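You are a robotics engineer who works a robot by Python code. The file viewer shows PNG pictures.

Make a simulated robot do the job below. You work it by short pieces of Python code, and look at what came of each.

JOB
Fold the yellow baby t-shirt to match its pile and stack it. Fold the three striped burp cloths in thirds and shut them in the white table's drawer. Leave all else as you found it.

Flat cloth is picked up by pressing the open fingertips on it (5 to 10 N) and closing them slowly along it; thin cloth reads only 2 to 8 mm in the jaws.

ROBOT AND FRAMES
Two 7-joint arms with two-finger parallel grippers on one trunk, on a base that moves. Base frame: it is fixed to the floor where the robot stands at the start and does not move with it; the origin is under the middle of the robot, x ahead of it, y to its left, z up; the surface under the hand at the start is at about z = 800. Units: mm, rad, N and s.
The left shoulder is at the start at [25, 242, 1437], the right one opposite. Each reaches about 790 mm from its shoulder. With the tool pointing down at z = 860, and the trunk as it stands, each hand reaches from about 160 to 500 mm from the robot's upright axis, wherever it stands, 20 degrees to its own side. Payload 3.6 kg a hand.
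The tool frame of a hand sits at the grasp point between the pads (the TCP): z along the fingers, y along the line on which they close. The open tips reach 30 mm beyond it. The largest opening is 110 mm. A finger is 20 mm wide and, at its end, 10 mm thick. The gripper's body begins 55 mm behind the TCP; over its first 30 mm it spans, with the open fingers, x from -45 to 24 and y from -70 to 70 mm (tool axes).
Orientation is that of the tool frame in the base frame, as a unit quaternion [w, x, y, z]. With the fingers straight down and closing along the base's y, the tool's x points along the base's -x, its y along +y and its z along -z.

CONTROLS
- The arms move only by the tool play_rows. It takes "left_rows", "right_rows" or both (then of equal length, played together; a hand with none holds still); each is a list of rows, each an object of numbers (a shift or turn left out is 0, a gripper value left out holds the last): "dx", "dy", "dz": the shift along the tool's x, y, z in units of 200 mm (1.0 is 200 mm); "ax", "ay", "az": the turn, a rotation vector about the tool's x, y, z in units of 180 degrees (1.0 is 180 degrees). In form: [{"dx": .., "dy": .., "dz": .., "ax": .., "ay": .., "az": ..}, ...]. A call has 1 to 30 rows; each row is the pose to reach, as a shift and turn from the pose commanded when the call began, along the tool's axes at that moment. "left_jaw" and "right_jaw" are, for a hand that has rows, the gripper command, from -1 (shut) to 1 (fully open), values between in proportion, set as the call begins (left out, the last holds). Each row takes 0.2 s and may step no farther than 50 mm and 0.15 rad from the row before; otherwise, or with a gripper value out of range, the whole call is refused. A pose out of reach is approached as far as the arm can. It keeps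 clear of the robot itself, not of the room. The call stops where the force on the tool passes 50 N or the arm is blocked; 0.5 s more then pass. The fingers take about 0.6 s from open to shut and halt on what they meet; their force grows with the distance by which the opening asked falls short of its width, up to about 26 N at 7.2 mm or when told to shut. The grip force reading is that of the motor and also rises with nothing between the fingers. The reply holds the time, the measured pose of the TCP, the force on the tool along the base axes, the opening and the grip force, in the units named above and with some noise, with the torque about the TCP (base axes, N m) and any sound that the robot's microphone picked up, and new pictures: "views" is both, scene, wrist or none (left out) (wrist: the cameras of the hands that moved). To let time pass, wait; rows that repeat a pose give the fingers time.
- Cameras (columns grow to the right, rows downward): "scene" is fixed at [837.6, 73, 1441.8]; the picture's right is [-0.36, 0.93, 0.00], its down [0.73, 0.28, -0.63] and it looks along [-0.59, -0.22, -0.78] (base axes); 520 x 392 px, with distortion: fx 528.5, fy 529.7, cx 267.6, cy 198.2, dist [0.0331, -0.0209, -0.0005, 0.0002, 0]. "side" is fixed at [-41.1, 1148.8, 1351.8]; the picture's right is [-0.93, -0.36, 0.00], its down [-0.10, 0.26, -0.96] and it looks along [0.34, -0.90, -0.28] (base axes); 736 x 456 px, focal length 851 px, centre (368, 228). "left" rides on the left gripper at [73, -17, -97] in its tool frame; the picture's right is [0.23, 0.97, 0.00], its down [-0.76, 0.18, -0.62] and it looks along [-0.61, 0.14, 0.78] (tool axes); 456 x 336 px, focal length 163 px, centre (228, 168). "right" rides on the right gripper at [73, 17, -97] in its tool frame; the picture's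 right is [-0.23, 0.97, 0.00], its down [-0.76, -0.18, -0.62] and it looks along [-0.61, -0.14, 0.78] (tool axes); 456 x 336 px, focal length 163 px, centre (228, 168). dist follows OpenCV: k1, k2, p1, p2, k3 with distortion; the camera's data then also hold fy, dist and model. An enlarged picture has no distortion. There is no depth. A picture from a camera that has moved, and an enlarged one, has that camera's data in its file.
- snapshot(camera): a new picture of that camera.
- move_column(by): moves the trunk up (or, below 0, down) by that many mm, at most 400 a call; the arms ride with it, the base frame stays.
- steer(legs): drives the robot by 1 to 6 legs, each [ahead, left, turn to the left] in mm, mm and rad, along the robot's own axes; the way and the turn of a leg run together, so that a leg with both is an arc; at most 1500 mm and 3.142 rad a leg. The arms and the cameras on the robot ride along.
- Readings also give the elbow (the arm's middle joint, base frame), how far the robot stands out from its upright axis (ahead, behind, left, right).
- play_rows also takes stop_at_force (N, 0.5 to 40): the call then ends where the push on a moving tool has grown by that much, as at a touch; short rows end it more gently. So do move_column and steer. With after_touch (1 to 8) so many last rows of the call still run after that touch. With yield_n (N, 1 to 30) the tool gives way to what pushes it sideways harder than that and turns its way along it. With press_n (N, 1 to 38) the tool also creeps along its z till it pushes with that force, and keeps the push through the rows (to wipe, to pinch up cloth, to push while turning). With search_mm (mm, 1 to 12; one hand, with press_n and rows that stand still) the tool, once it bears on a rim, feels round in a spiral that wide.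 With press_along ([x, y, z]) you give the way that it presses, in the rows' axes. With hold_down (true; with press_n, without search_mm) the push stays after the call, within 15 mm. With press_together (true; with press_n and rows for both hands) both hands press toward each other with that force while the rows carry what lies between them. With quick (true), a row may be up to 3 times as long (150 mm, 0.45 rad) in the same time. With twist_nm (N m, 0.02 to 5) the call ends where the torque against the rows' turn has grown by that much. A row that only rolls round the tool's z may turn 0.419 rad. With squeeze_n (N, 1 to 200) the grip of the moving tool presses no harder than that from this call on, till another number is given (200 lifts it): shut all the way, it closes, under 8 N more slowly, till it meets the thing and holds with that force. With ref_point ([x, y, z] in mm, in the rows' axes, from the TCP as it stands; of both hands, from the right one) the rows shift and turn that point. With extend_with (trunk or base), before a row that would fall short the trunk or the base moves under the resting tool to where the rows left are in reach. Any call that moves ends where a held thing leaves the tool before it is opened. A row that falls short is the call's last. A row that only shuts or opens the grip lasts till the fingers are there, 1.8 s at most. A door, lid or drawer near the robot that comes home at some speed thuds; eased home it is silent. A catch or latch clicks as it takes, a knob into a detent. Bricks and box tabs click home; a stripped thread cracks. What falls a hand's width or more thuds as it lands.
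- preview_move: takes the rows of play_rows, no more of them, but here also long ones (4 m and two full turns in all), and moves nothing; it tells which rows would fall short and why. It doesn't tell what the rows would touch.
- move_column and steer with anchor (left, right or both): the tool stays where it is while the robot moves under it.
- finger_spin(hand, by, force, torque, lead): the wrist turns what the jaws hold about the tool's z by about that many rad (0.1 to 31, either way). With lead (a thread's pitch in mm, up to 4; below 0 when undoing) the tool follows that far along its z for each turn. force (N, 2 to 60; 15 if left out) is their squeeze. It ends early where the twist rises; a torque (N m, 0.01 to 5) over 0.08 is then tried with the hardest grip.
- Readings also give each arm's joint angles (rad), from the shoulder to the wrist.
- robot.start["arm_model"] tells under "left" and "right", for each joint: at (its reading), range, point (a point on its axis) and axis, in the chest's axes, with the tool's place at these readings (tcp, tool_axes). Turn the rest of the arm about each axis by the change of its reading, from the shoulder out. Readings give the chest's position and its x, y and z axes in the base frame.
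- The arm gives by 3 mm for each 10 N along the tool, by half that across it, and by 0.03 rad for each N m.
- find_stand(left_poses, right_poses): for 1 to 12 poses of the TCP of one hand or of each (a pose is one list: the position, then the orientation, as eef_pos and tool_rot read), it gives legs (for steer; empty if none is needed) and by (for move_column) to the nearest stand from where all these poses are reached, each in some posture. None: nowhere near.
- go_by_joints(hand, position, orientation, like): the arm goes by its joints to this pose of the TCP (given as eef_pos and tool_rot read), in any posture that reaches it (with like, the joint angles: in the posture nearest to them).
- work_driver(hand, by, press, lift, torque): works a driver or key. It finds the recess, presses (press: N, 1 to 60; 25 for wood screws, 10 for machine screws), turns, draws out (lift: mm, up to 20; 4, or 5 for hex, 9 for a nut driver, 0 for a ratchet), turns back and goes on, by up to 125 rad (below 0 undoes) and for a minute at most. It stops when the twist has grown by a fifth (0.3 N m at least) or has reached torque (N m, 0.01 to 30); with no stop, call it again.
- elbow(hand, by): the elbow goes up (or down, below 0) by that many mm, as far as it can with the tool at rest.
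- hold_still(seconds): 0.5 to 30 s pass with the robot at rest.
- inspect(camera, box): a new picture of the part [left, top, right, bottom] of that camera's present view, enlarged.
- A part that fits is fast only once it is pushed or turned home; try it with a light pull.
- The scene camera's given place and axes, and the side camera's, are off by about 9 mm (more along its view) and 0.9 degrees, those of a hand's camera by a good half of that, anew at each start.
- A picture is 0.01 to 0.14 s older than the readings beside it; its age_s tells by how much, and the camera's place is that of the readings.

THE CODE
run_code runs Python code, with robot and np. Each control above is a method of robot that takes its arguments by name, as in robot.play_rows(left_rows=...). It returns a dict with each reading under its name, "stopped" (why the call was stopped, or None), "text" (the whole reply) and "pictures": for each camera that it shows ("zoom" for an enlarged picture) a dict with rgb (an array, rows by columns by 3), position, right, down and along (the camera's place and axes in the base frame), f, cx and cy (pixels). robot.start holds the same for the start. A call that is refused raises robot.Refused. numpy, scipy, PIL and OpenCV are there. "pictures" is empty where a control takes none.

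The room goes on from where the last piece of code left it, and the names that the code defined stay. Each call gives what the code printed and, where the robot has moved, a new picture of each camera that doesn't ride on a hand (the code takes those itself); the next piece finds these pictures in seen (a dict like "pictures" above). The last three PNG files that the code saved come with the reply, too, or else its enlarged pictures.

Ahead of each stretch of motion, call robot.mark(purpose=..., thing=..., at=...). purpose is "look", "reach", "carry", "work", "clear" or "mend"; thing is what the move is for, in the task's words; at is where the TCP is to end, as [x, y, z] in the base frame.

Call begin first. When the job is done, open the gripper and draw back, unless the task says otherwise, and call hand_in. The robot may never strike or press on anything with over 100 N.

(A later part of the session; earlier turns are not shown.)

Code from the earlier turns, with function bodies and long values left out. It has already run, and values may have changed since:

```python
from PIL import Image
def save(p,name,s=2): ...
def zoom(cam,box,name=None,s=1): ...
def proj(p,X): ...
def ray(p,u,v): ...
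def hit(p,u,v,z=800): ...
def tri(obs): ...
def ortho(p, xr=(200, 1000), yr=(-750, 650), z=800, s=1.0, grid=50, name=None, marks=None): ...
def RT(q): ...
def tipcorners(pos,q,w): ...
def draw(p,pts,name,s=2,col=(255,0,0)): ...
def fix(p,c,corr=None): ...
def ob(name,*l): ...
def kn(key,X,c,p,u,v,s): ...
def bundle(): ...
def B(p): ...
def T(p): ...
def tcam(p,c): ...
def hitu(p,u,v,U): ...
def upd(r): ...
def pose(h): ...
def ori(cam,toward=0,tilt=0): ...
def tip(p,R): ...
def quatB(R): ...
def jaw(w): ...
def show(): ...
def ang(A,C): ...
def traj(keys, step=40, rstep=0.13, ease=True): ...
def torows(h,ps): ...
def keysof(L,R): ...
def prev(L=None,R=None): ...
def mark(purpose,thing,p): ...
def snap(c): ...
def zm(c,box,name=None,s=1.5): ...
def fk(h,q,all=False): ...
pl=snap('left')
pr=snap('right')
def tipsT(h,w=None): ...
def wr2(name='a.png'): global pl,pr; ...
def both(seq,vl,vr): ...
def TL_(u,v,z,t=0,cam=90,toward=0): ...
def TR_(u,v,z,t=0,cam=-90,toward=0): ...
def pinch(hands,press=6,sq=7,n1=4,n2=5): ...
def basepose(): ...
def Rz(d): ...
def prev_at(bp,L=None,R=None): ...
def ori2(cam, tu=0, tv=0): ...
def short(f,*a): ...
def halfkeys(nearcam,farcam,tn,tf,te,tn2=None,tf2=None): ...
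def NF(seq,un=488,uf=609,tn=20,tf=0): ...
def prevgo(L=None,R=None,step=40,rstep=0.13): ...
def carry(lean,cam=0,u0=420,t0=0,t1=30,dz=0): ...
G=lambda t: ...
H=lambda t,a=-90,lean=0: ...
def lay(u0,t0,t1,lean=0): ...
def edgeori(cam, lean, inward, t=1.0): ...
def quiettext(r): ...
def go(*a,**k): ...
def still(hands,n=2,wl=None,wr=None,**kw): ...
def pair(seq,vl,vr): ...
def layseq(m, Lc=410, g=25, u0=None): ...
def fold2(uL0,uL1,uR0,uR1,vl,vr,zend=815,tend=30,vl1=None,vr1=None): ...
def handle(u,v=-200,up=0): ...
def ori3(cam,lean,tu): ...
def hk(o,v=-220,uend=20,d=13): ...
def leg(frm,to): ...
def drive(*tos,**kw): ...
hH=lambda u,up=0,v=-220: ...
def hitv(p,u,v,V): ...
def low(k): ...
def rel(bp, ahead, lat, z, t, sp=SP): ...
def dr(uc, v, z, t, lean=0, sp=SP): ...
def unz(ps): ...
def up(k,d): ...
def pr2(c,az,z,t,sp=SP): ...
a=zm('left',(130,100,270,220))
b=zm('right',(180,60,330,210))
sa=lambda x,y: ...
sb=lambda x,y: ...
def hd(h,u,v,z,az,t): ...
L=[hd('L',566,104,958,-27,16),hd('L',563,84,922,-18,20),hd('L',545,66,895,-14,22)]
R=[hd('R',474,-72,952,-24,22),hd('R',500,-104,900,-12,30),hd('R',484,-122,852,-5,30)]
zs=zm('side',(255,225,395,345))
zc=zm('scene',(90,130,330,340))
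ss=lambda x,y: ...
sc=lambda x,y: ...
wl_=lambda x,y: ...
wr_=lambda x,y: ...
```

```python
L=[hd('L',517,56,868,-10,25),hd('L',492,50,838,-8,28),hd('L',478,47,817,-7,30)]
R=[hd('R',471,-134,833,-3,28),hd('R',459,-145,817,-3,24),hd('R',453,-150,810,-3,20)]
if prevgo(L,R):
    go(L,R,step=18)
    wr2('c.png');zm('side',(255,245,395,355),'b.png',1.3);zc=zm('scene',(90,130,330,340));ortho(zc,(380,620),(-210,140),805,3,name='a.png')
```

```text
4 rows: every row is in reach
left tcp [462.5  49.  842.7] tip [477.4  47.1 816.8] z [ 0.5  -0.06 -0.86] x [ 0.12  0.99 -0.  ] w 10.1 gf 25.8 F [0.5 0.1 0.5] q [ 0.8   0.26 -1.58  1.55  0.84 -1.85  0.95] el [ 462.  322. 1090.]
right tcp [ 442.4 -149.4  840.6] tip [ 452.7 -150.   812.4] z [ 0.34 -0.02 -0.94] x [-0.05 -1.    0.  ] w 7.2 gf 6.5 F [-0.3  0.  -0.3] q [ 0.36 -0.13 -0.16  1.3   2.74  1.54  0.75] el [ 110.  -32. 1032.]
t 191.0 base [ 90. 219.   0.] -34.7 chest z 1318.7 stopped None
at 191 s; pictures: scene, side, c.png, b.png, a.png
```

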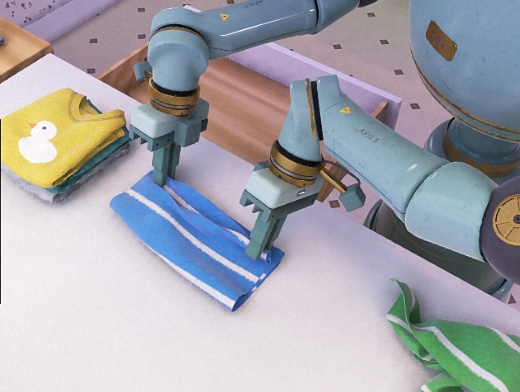

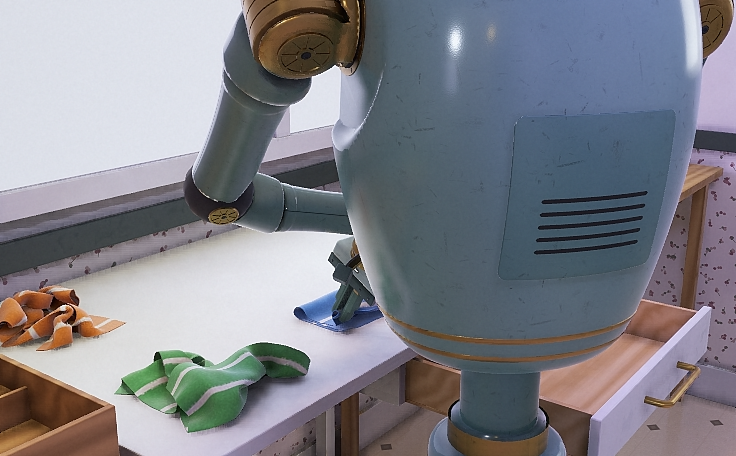

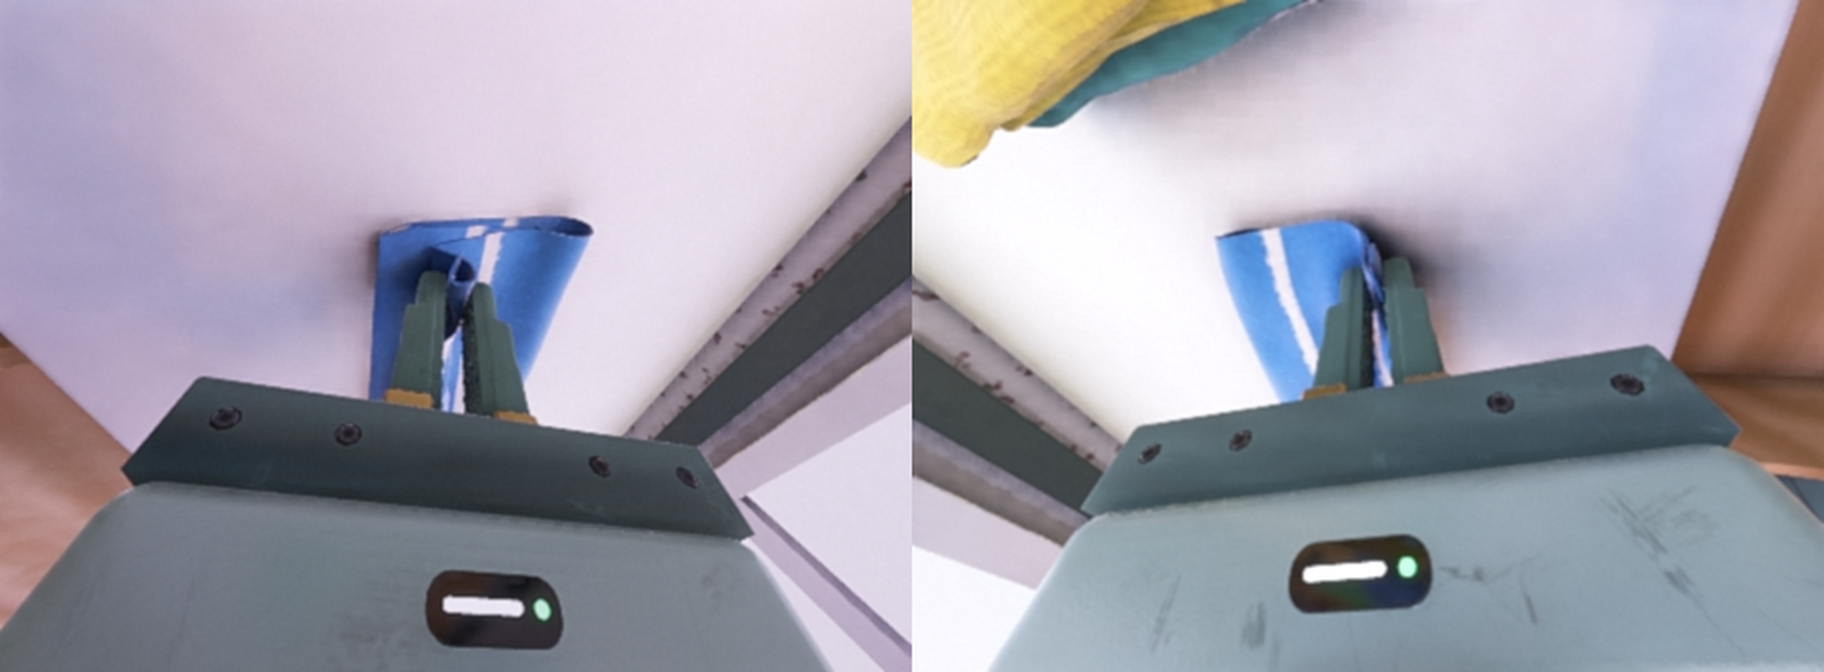

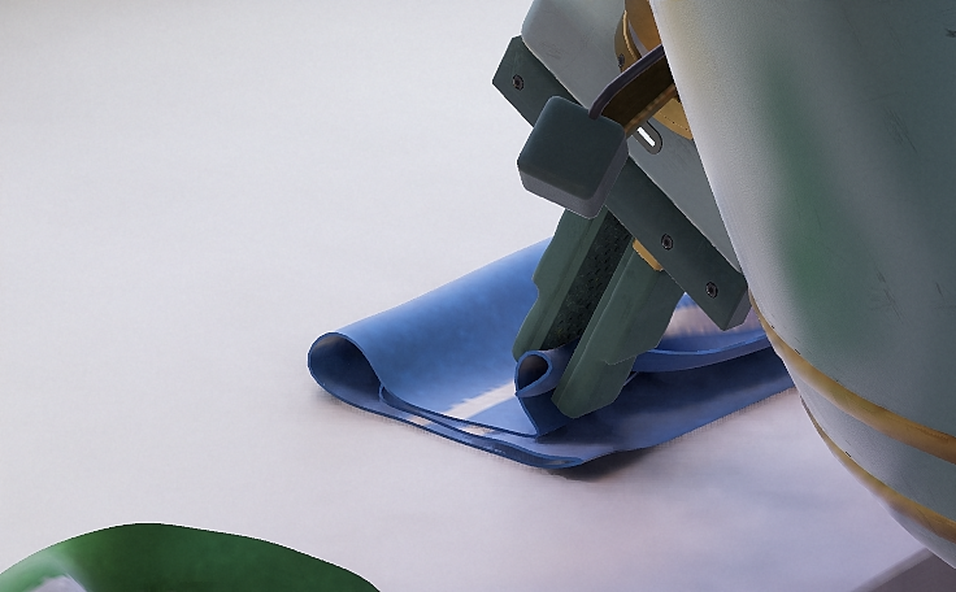

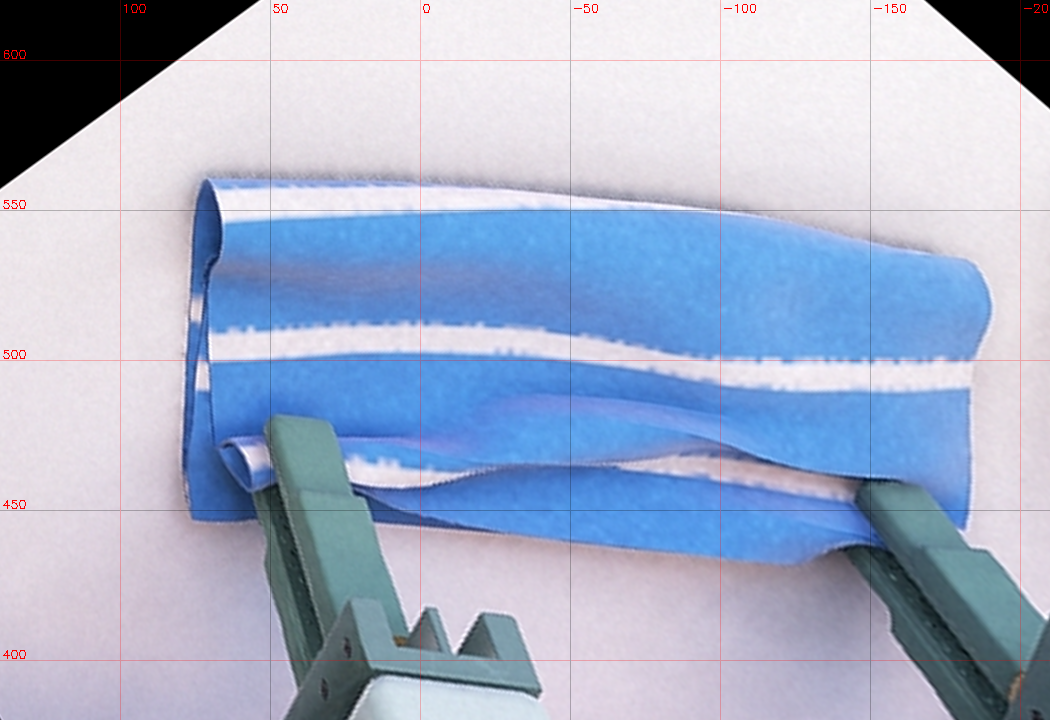

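```python
go(L=[hd('L',492,45,818,-9,32),hd('L',506,43,812,-10,30)],step=14)
wr2('c.png');zm('side',(255,245,395,355),'b.png',1.3);zc=zm('scene',(90,130,330,340));ortho(zc,(380,620),(-210,140),805,3,name='a.png')
```

```text
left tcp [491.8  45.2 838. ] tip [506.6  42.6 812. ] z [ 0.49 -0.09 -0.87] x [0.18 0.98 0.  ] w 10.1 gf 24.9 F [0.4 0.  0.8] q [ 0.84  0.29 -1.6   1.49  0.82 -1.71  0.81] el [ 473.  324. 1100.]
right tcp [ 442.5 -149.6  840.1] tip [ 452.9 -150.2  811.9] z [ 0.34 -0.02 -0.94] x [-0.05 -1.    0.  ] w 7.2 gf 6.2 F [-0.3  0.2 -0.2] q [ 0.36 -0.13 -0.16  1.3   2.74  1.54  0.75] el [ 110.  -32. 1032.]
t 192.4 base [ 90. 219.   0.] -34.7 chest z 1318.7 stopped None
at 192 s; pictures: scene, side, c.png, b.png, a.png
```

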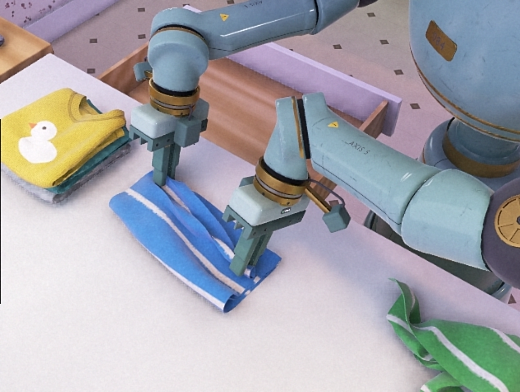

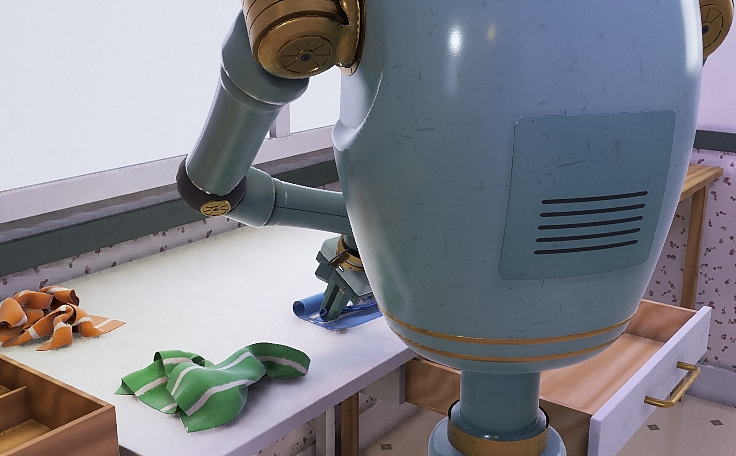

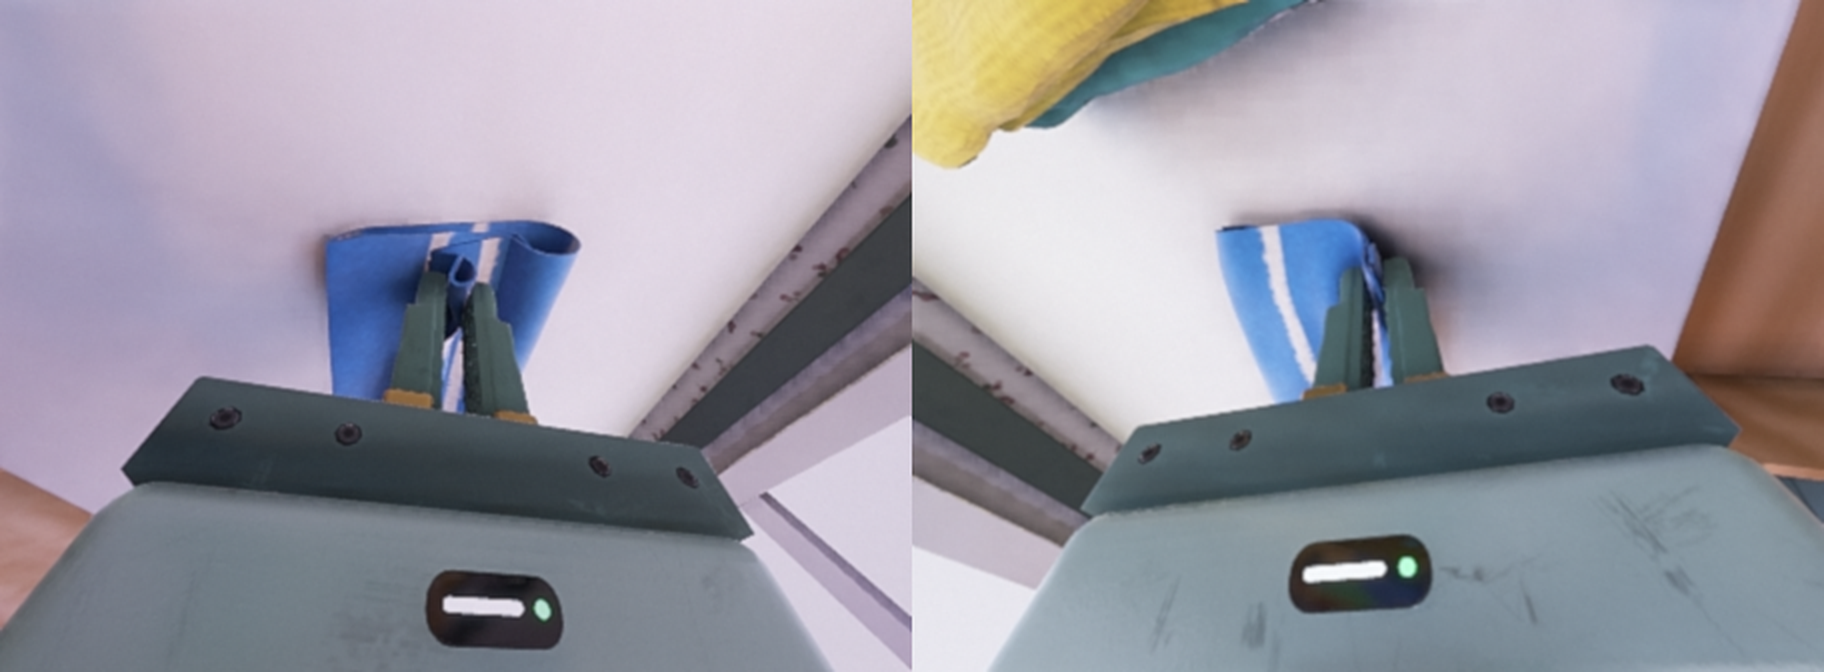

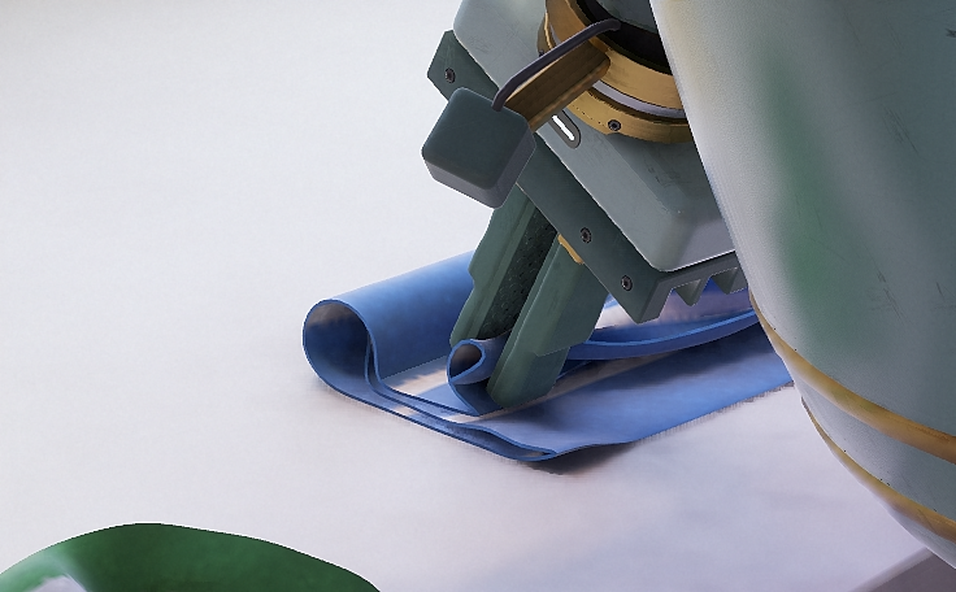

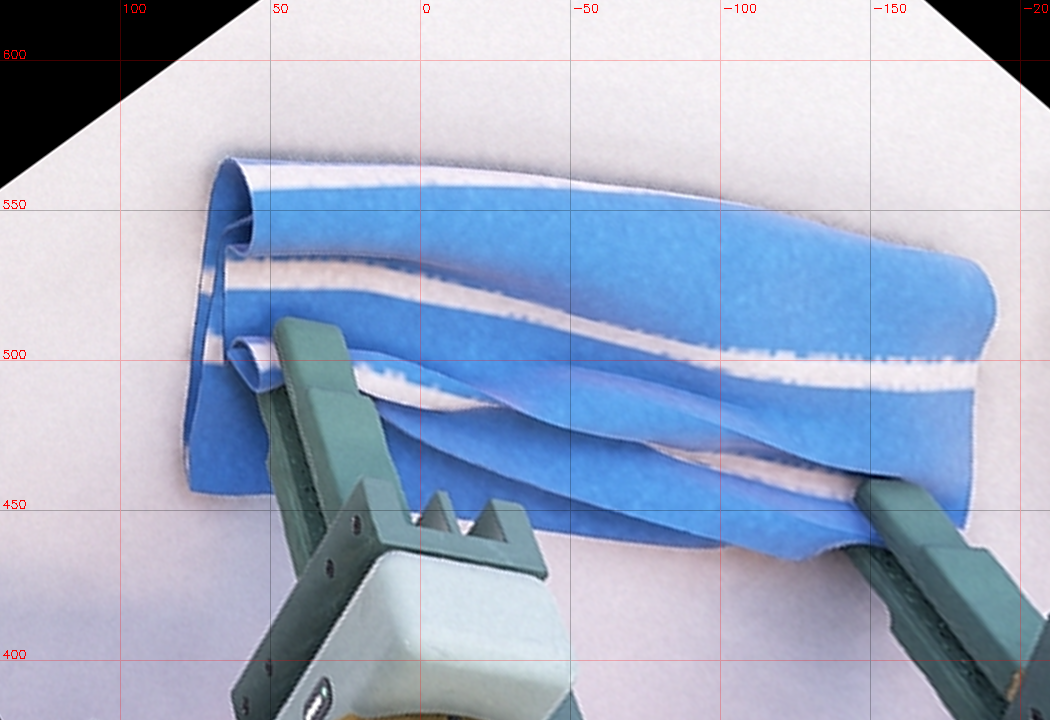

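```python
mark('mend','blue striped burp cloth',hd('L',475,47,801,-4,4)[0])
go(L=[hd('L',500,44,816,-7,9)],step=20,quiet=True)
go(L=[hd('L',484,45,816,-5,6),hd('L',474,46,812,-4,4)],wl=48,step=14)
wr2('c.png');zm('side',(255,245,395,355),'b.png',1.3)
ortho(pl,(410,570),(-30,130),805,4,marks=tipsT('left'),name='a.png')
```

```text
left tcp [472.1  46.7 842. ] tip [474.4  46.6 812.1] z [ 0.08 -0.   -1.  ] x [0.07 1.   0.  ] w 47.9 gf 0.1 F [0.  0.2 0.2] q [ 0.88  0.31 -1.46  1.42  1.29 -1.62  0.62] el [ 485.  324. 1113.]
right tcp [ 442.5 -149.6  840.1] tip [ 452.9 -150.2  811.9] z [ 0.34 -0.02 -0.94] x [-0.05 -1.    0.  ] w 7.2 gf 6.1 F [-0.2  0.1 -0.2] q [ 0.36 -0.13 -0.16  1.3   2.74  1.53  0.75] el [ 112.  -31. 1033.]
t 194.6 base [ 90. 219.   0.] -34.7 chest z 1319.4 stopped None
at 195 s; pictures: scene, side, c.png, b.png, a.png
```

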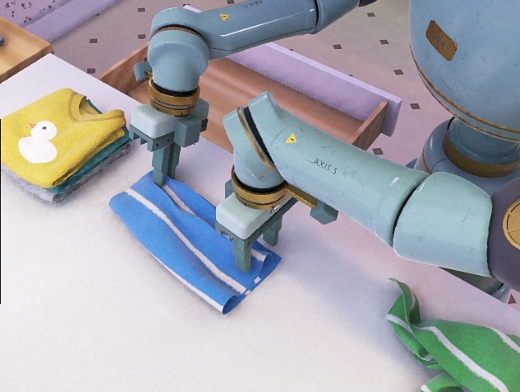

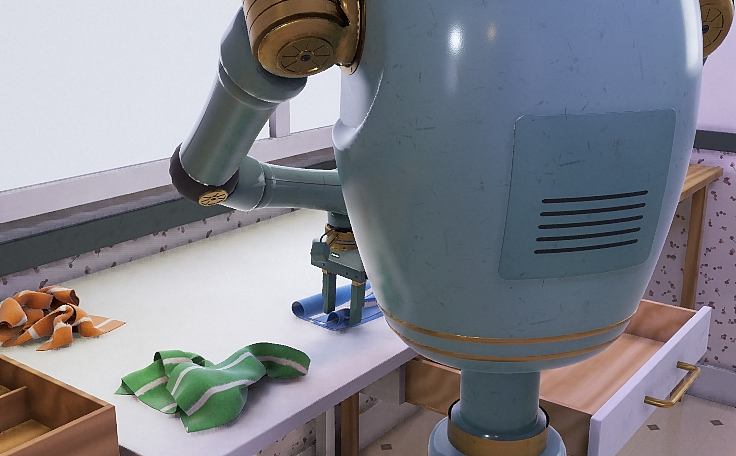

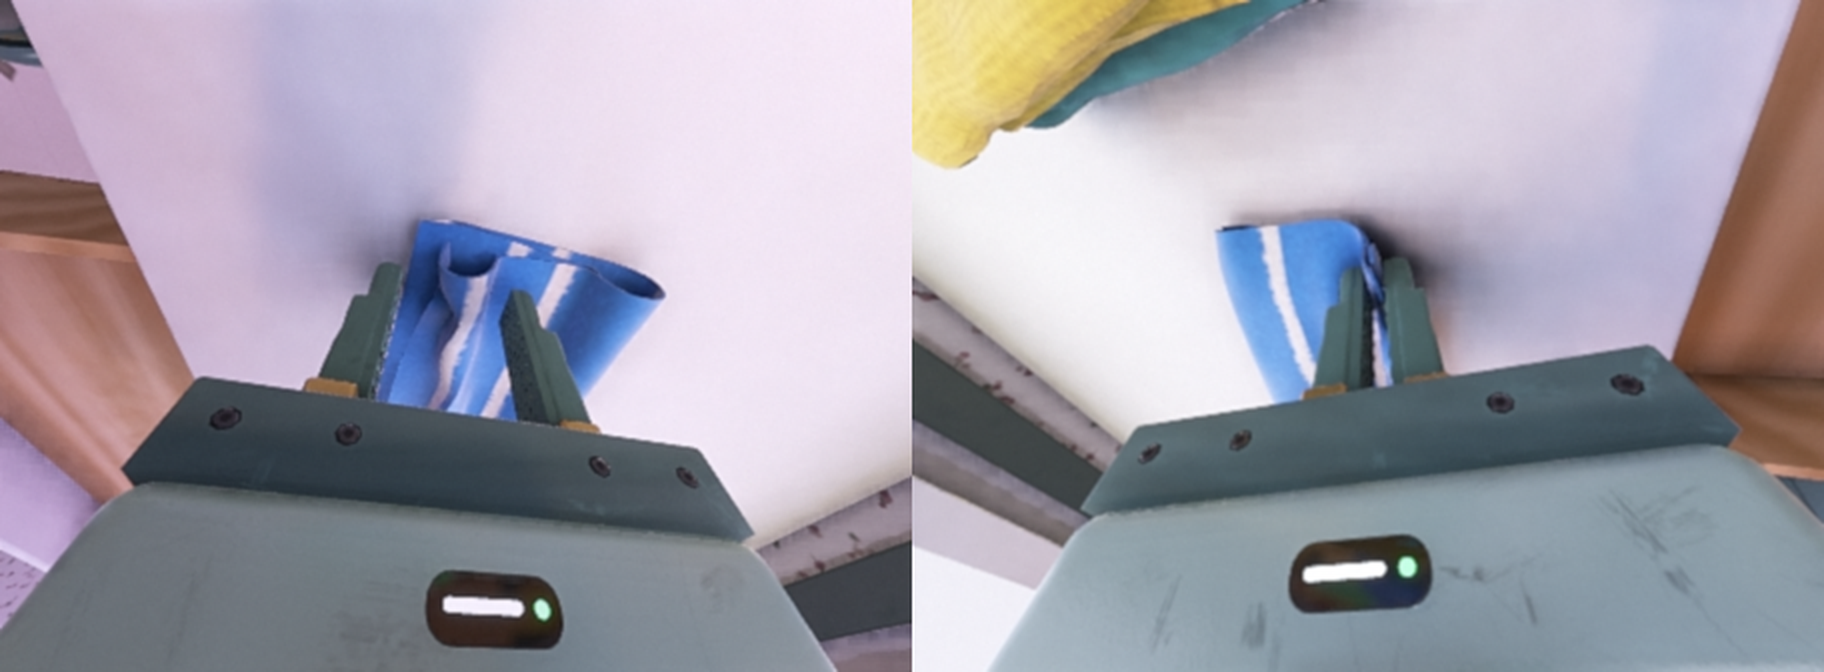

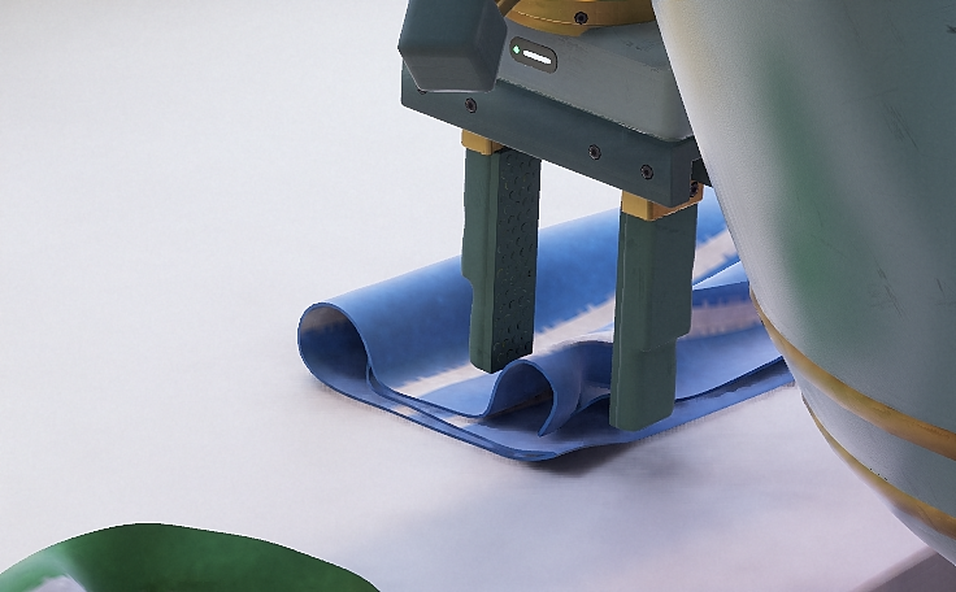

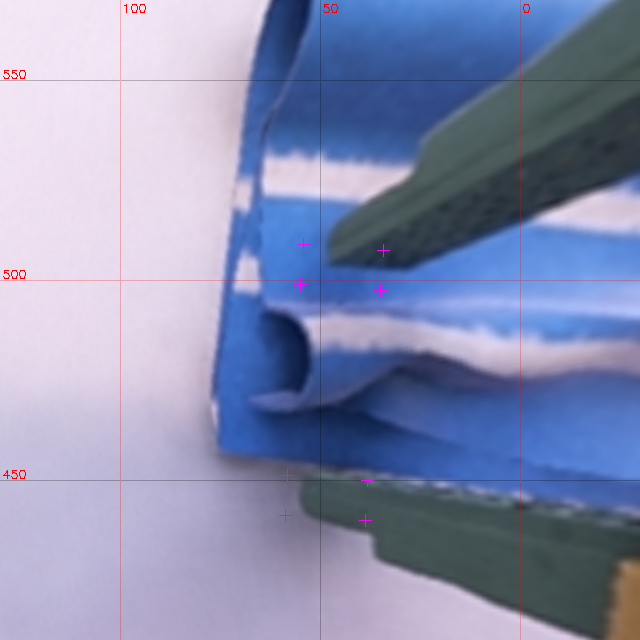

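```python
go(L=[hd('L',472,44,804,-7,3)],step=20,quiet=True)
pinch(['left'],press=6,n1=2,n2=5)
zm('side',(255,245,395,355),'b.png',1.3);zm('left',(160,80,340,212),'a.png',2)
```

```text
left tcp [470.5  43.3 831.7] tip [471.9  43.1 801.7] z [ 0.05 -0.01 -1.  ] x [ 0.12  0.99 -0.  ] w 9.7 gf 5.3 F [-0.6 -0.8  5.9] q [ 0.87  0.29 -1.46  1.36  1.29 -1.58  0.51] el [ 480.  320. 1110.]
right tcp [ 442.3 -149.7  840.2] tip [ 452.6 -150.3  812. ] z [ 0.34 -0.02 -0.94] x [-0.05 -1.    0.  ] w 7.2 gf 6.0 F [-0.3  0.3 -0.3] q [ 0.36 -0.13 -0.16  1.3   2.74  1.53  0.75] el [ 112.  -31. 1033.]
t 200.1 base [ 90. 219.   0.] -34.7 chest z 1319.5 stopped None
at 200 s; pictures: scene, side, b.png, a.png
```

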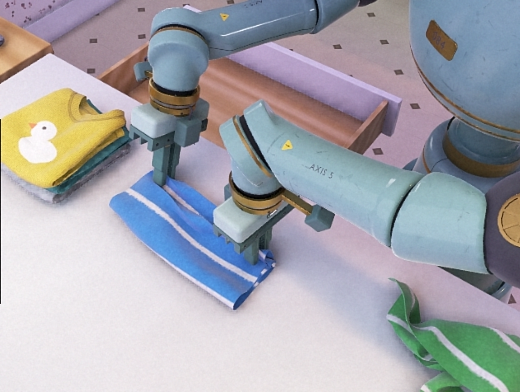

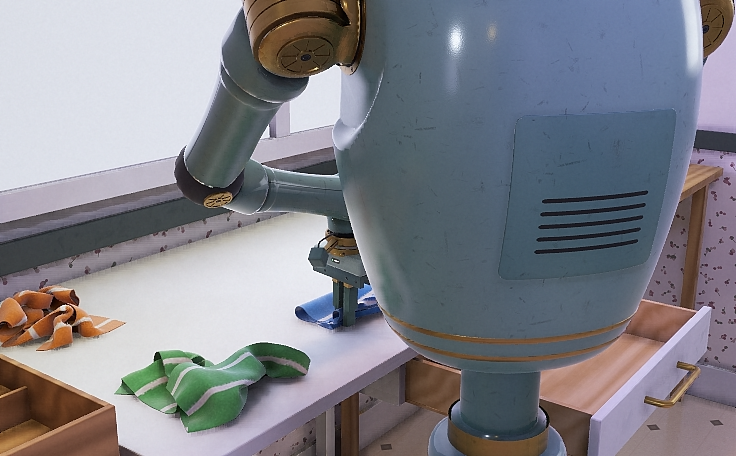

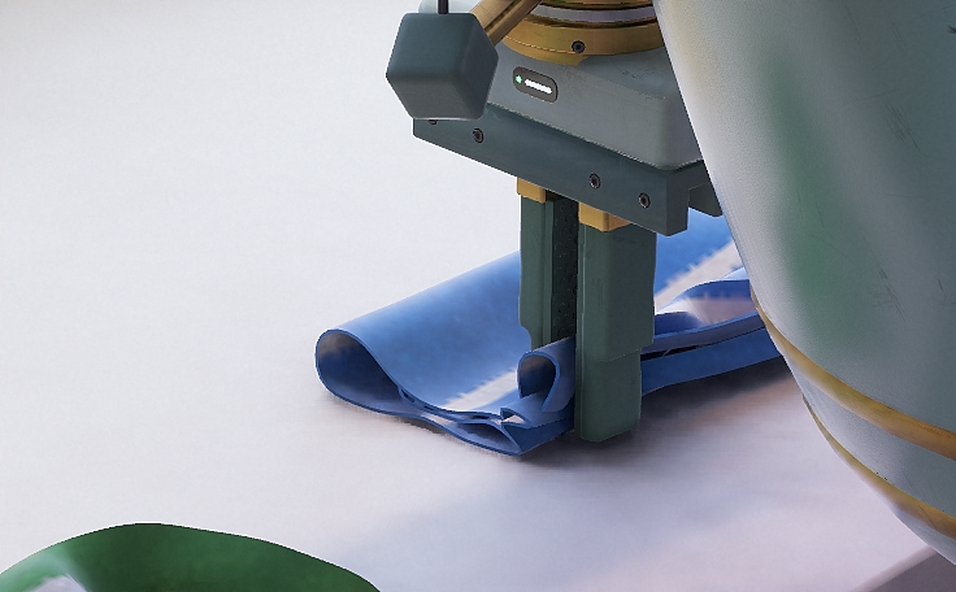

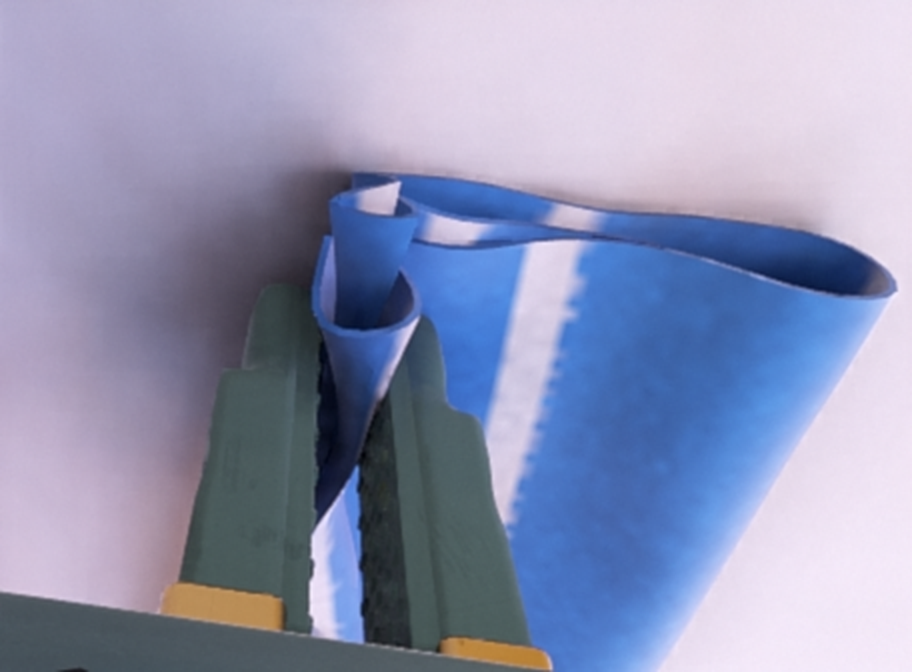

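```python
SP=196.
L,R=unz([pr2((468,-52),-6,830,10,SP),pr2((478,-46),-7,868,10,SP)])
mark('carry','blue striped burp cloth',dr(180,-335,705,25,sp=SP)[1][0])
go(L,R,wl=0,wr=0,step=20,squeeze_n=200)
wr2('c.png');zm('side',(255,225,395,345),'b.png',1.3)
```

```text
left tcp [484.8  52.1 895.5] tip [490.   51.6 865.9] z [ 0.17 -0.02 -0.99] x [0.12 0.99 0.  ] w 5.8 gf 17.0 F [ 0.1 -0.2  0.1] q [ 0.95  0.38 -1.46  1.62  1.33 -1.79  0.73] el [ 505.  335. 1133.]
right tcp [ 462.  -142.5  899.6] tip [ 467.1 -143.1  870. ] z [ 0.17 -0.02 -0.99] x [-0.12 -0.99  0.  ] w 7.2 gf 5.4 F [-0.2  0.5 -0.3] q [ 0.54 -0.15 -0.27  1.26  2.53  1.95  0.76] el [ 154.  -53. 1060.]
t 201.6 base [ 90. 219.   0.] -34.7 chest z 1319.4 stopped None
at 202 s; pictures: scene, side, c.png, b.png
```

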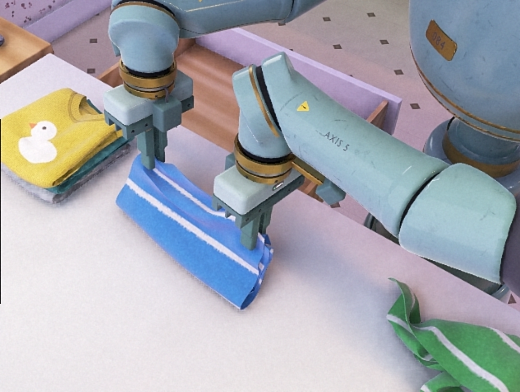

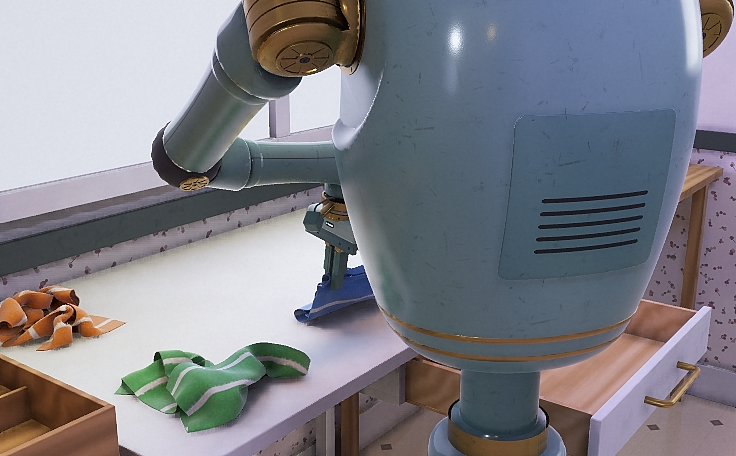

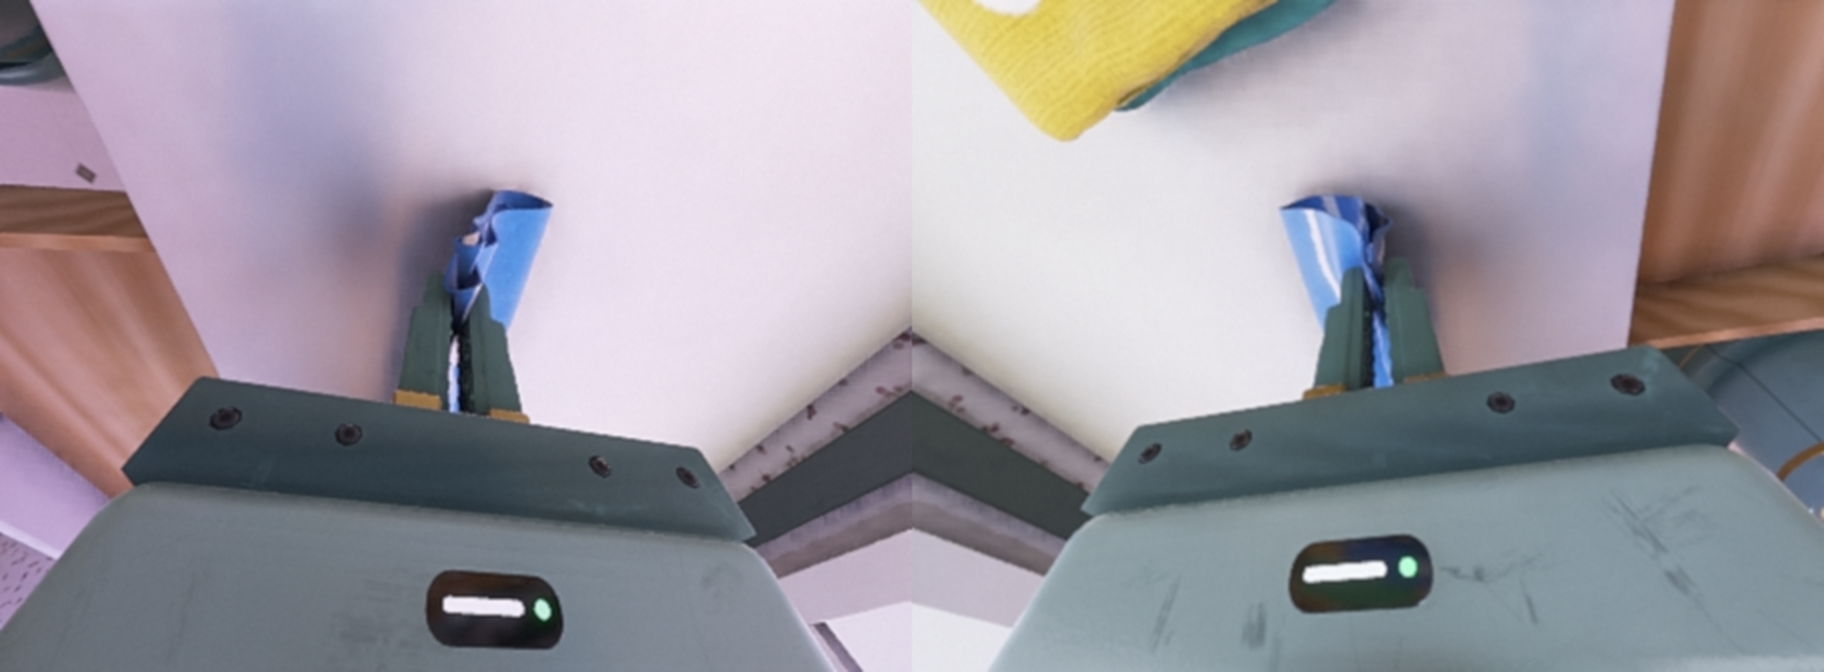

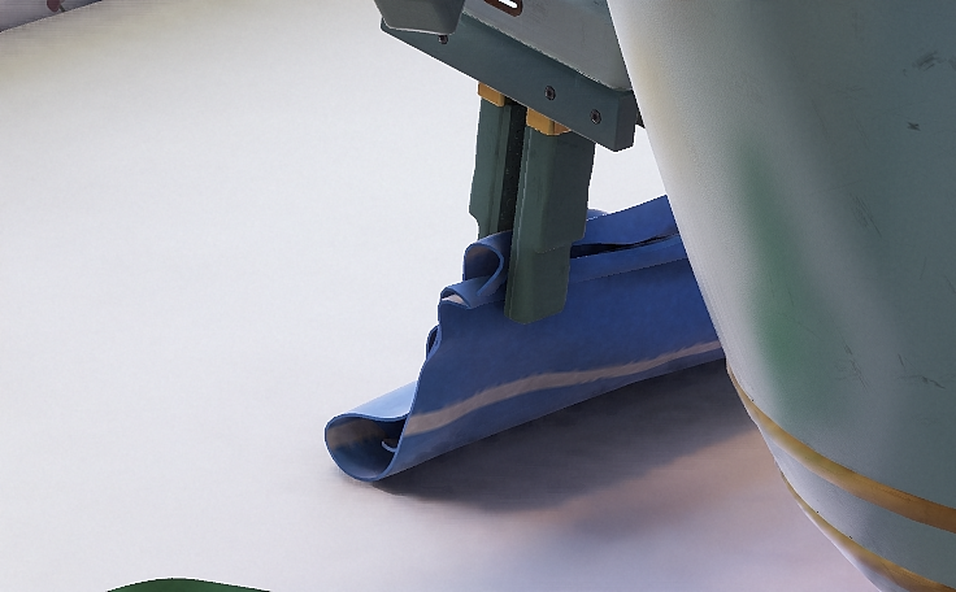

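```python
bp=basepose()
L,R=unz([pr2((487,-10),-18,920,12,SP),rel(bp,435,64,945,16,SP)])
go(L,R,step=30,quiet=True)
drive((116,195,-90))
r=upd(robot.move_column(by=-50));print(quiettext(r));show()
wr2('c.png');ps=snap('scene');save(ps,'a.png',2)
```

```text
left tcp [ 283.5 -228.7  973.3] tip [ 283.6 -237.   944.4] z [ 0.01 -0.27 -0.96] x [1.   0.02 0.  ] w 5.4 gf 15.9 F [-0.8 -0.5  0.2] q [ 1.04  0.71 -1.4   1.97  1.35 -1.74  0.22] el [ 542.  -51. 1180.]
right tcp [  87.7 -230.9  976.3] tip [  88.  -239.2  947.5] z [ 0.01 -0.28 -0.96] x [-1.   -0.02 -0.01] w 6.8 gf 5.3 F [ 0.8  0.3 -0.5] q [ 0.4  -0.09 -0.61  1.78  2.19  2.41  1.26] el [ -79.   25. 1035.]
t 206.7 base [115. 196.   0.] -89.1 chest z 1318.7 stopped None
[]
left tcp [ 283.4 -228.7  923.9] tip [ 283.5 -236.9  895.1] z [ 0.01 -0.28 -0.96] x [1.   0.02 0.  ] w 5.4 gf 15.7 F [-0.2 -0.4  0. ] q [ 1.05  0.72 -1.39  2.01  1.35 -1.76  0.24] el [ 545.  -58. 1127.]
right tcp [  88.2 -230.9  927.1] tip [  88.4 -239.2  898.3] z [ 0.01 -0.28 -0.96] x [-1.   -0.02 -0.  ] w 6.8 gf 5.0 F [ 0.3  0.4 -0.2] q [ 0.41 -0.08 -0.63  1.82  2.17  2.44  1.25] el [-82.  20. 982.]
t 208.0 base [115. 196.   0.] -89.1 chest z 1269.3 stopped None
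at 209 s; pictures: scene, side, c.png, a.png
```

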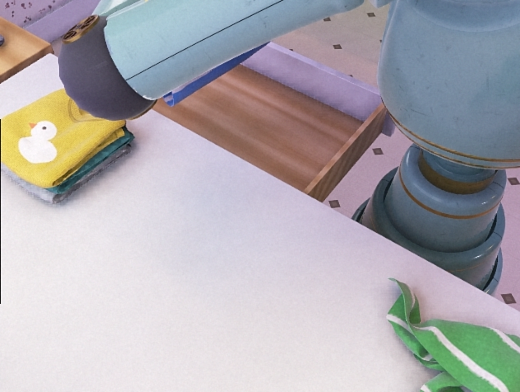

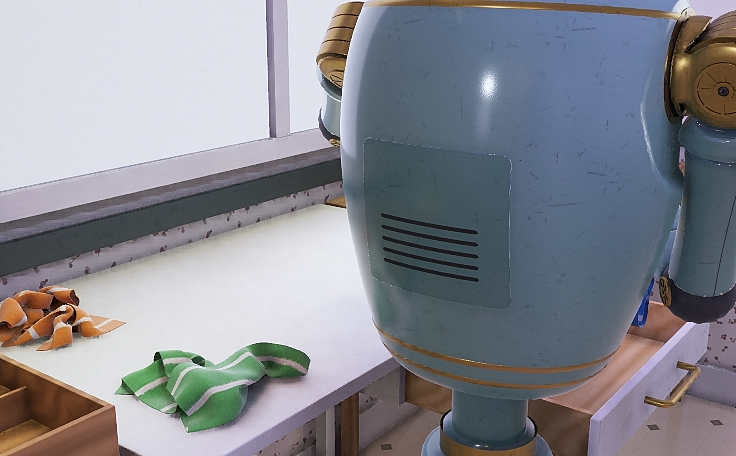

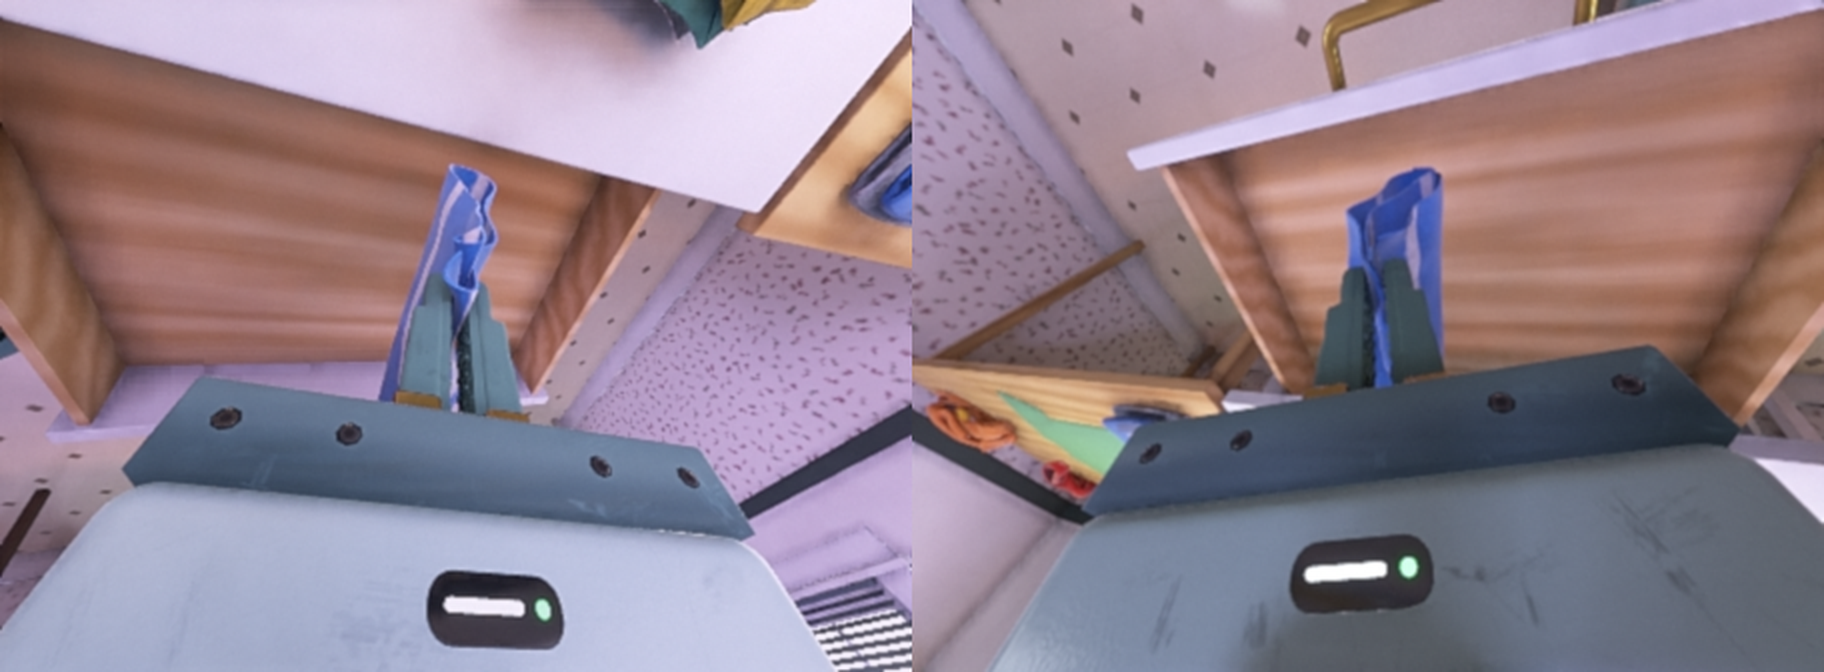

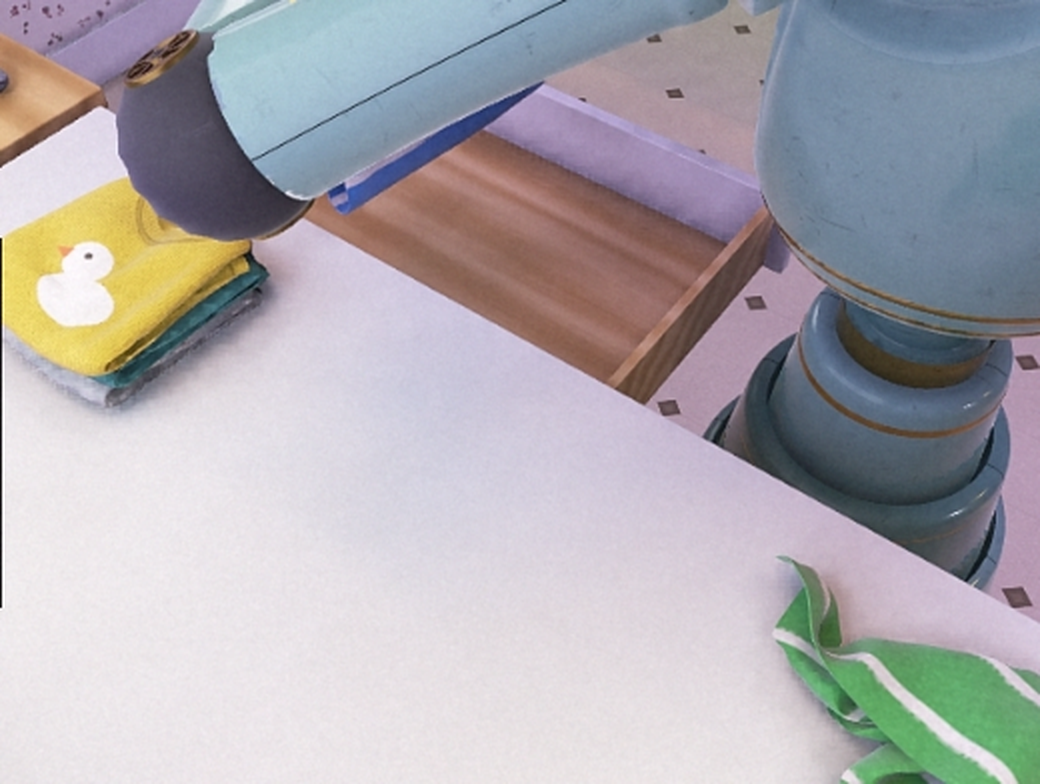

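```python
wl_=lambda x,y:(pl,x/2,y/2);wr_=lambda x,y:(pr,(x-912)/2,y/2)
print('floor corner',tri([wl_(128,368),(ps,728/2,243/2)]))
print('far wall top @front',tri([wr_(1167,167),wl_(533,391)]))
print('packet bottom L',tri([wl_(457,165),(ps,343/2,212/2)]))
print('floor far edge',hit(*wl_(600,178),690),hit(*wl_(520,355),690),hit(*wr_(1245,240),690),hit(*wr_(1310,370),690))
print('table edge',hit(*wl_(200,72),800),hit(*wl_(700,200),800))
print('front top inner',hit(*wr_(1300,133),768),hit(*wr_(1700,35),768))
print('right end of the packet',hit(*wr_(1425,170),815))
a=ortho(pl,(0,420),(-520,60),690,1.5);b=ortho(pr,(0,420),(-520,60),690,1.5)
Image.fromarray(np.hstack([a,b])).save('a.png')
```

```text
floor corner (array([ 63.5 ,  -2.24, 719.03]), [0.6453659671908053, 0.6453659671908696])
far wall top @front (array([  40.64, -464.23,  760.07]), [2.2627286832151694, 2.2627286832151436])
packet bottom L (array([ 319.61, -254.32,  810.39]), [0.8730514951628092, 0.8730514951627483])
floor far edge [ 313.87 -458.49  690.  ] [  47.07 -470.27  690.  ] [ 142.18 -483.28  690.  ] [ 377.11 -476.6   690.  ]
table edge [ 332.93 -130.44  800.  ] [ 331.33 -472.1   800.  ]
front top inner [  37.97 -323.7   768.  ] [ 36.18 -99.03 768.  ]
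right end of the packet [  64.9  -228.55  815.  ]
at 209 s; pictures: a.png
```

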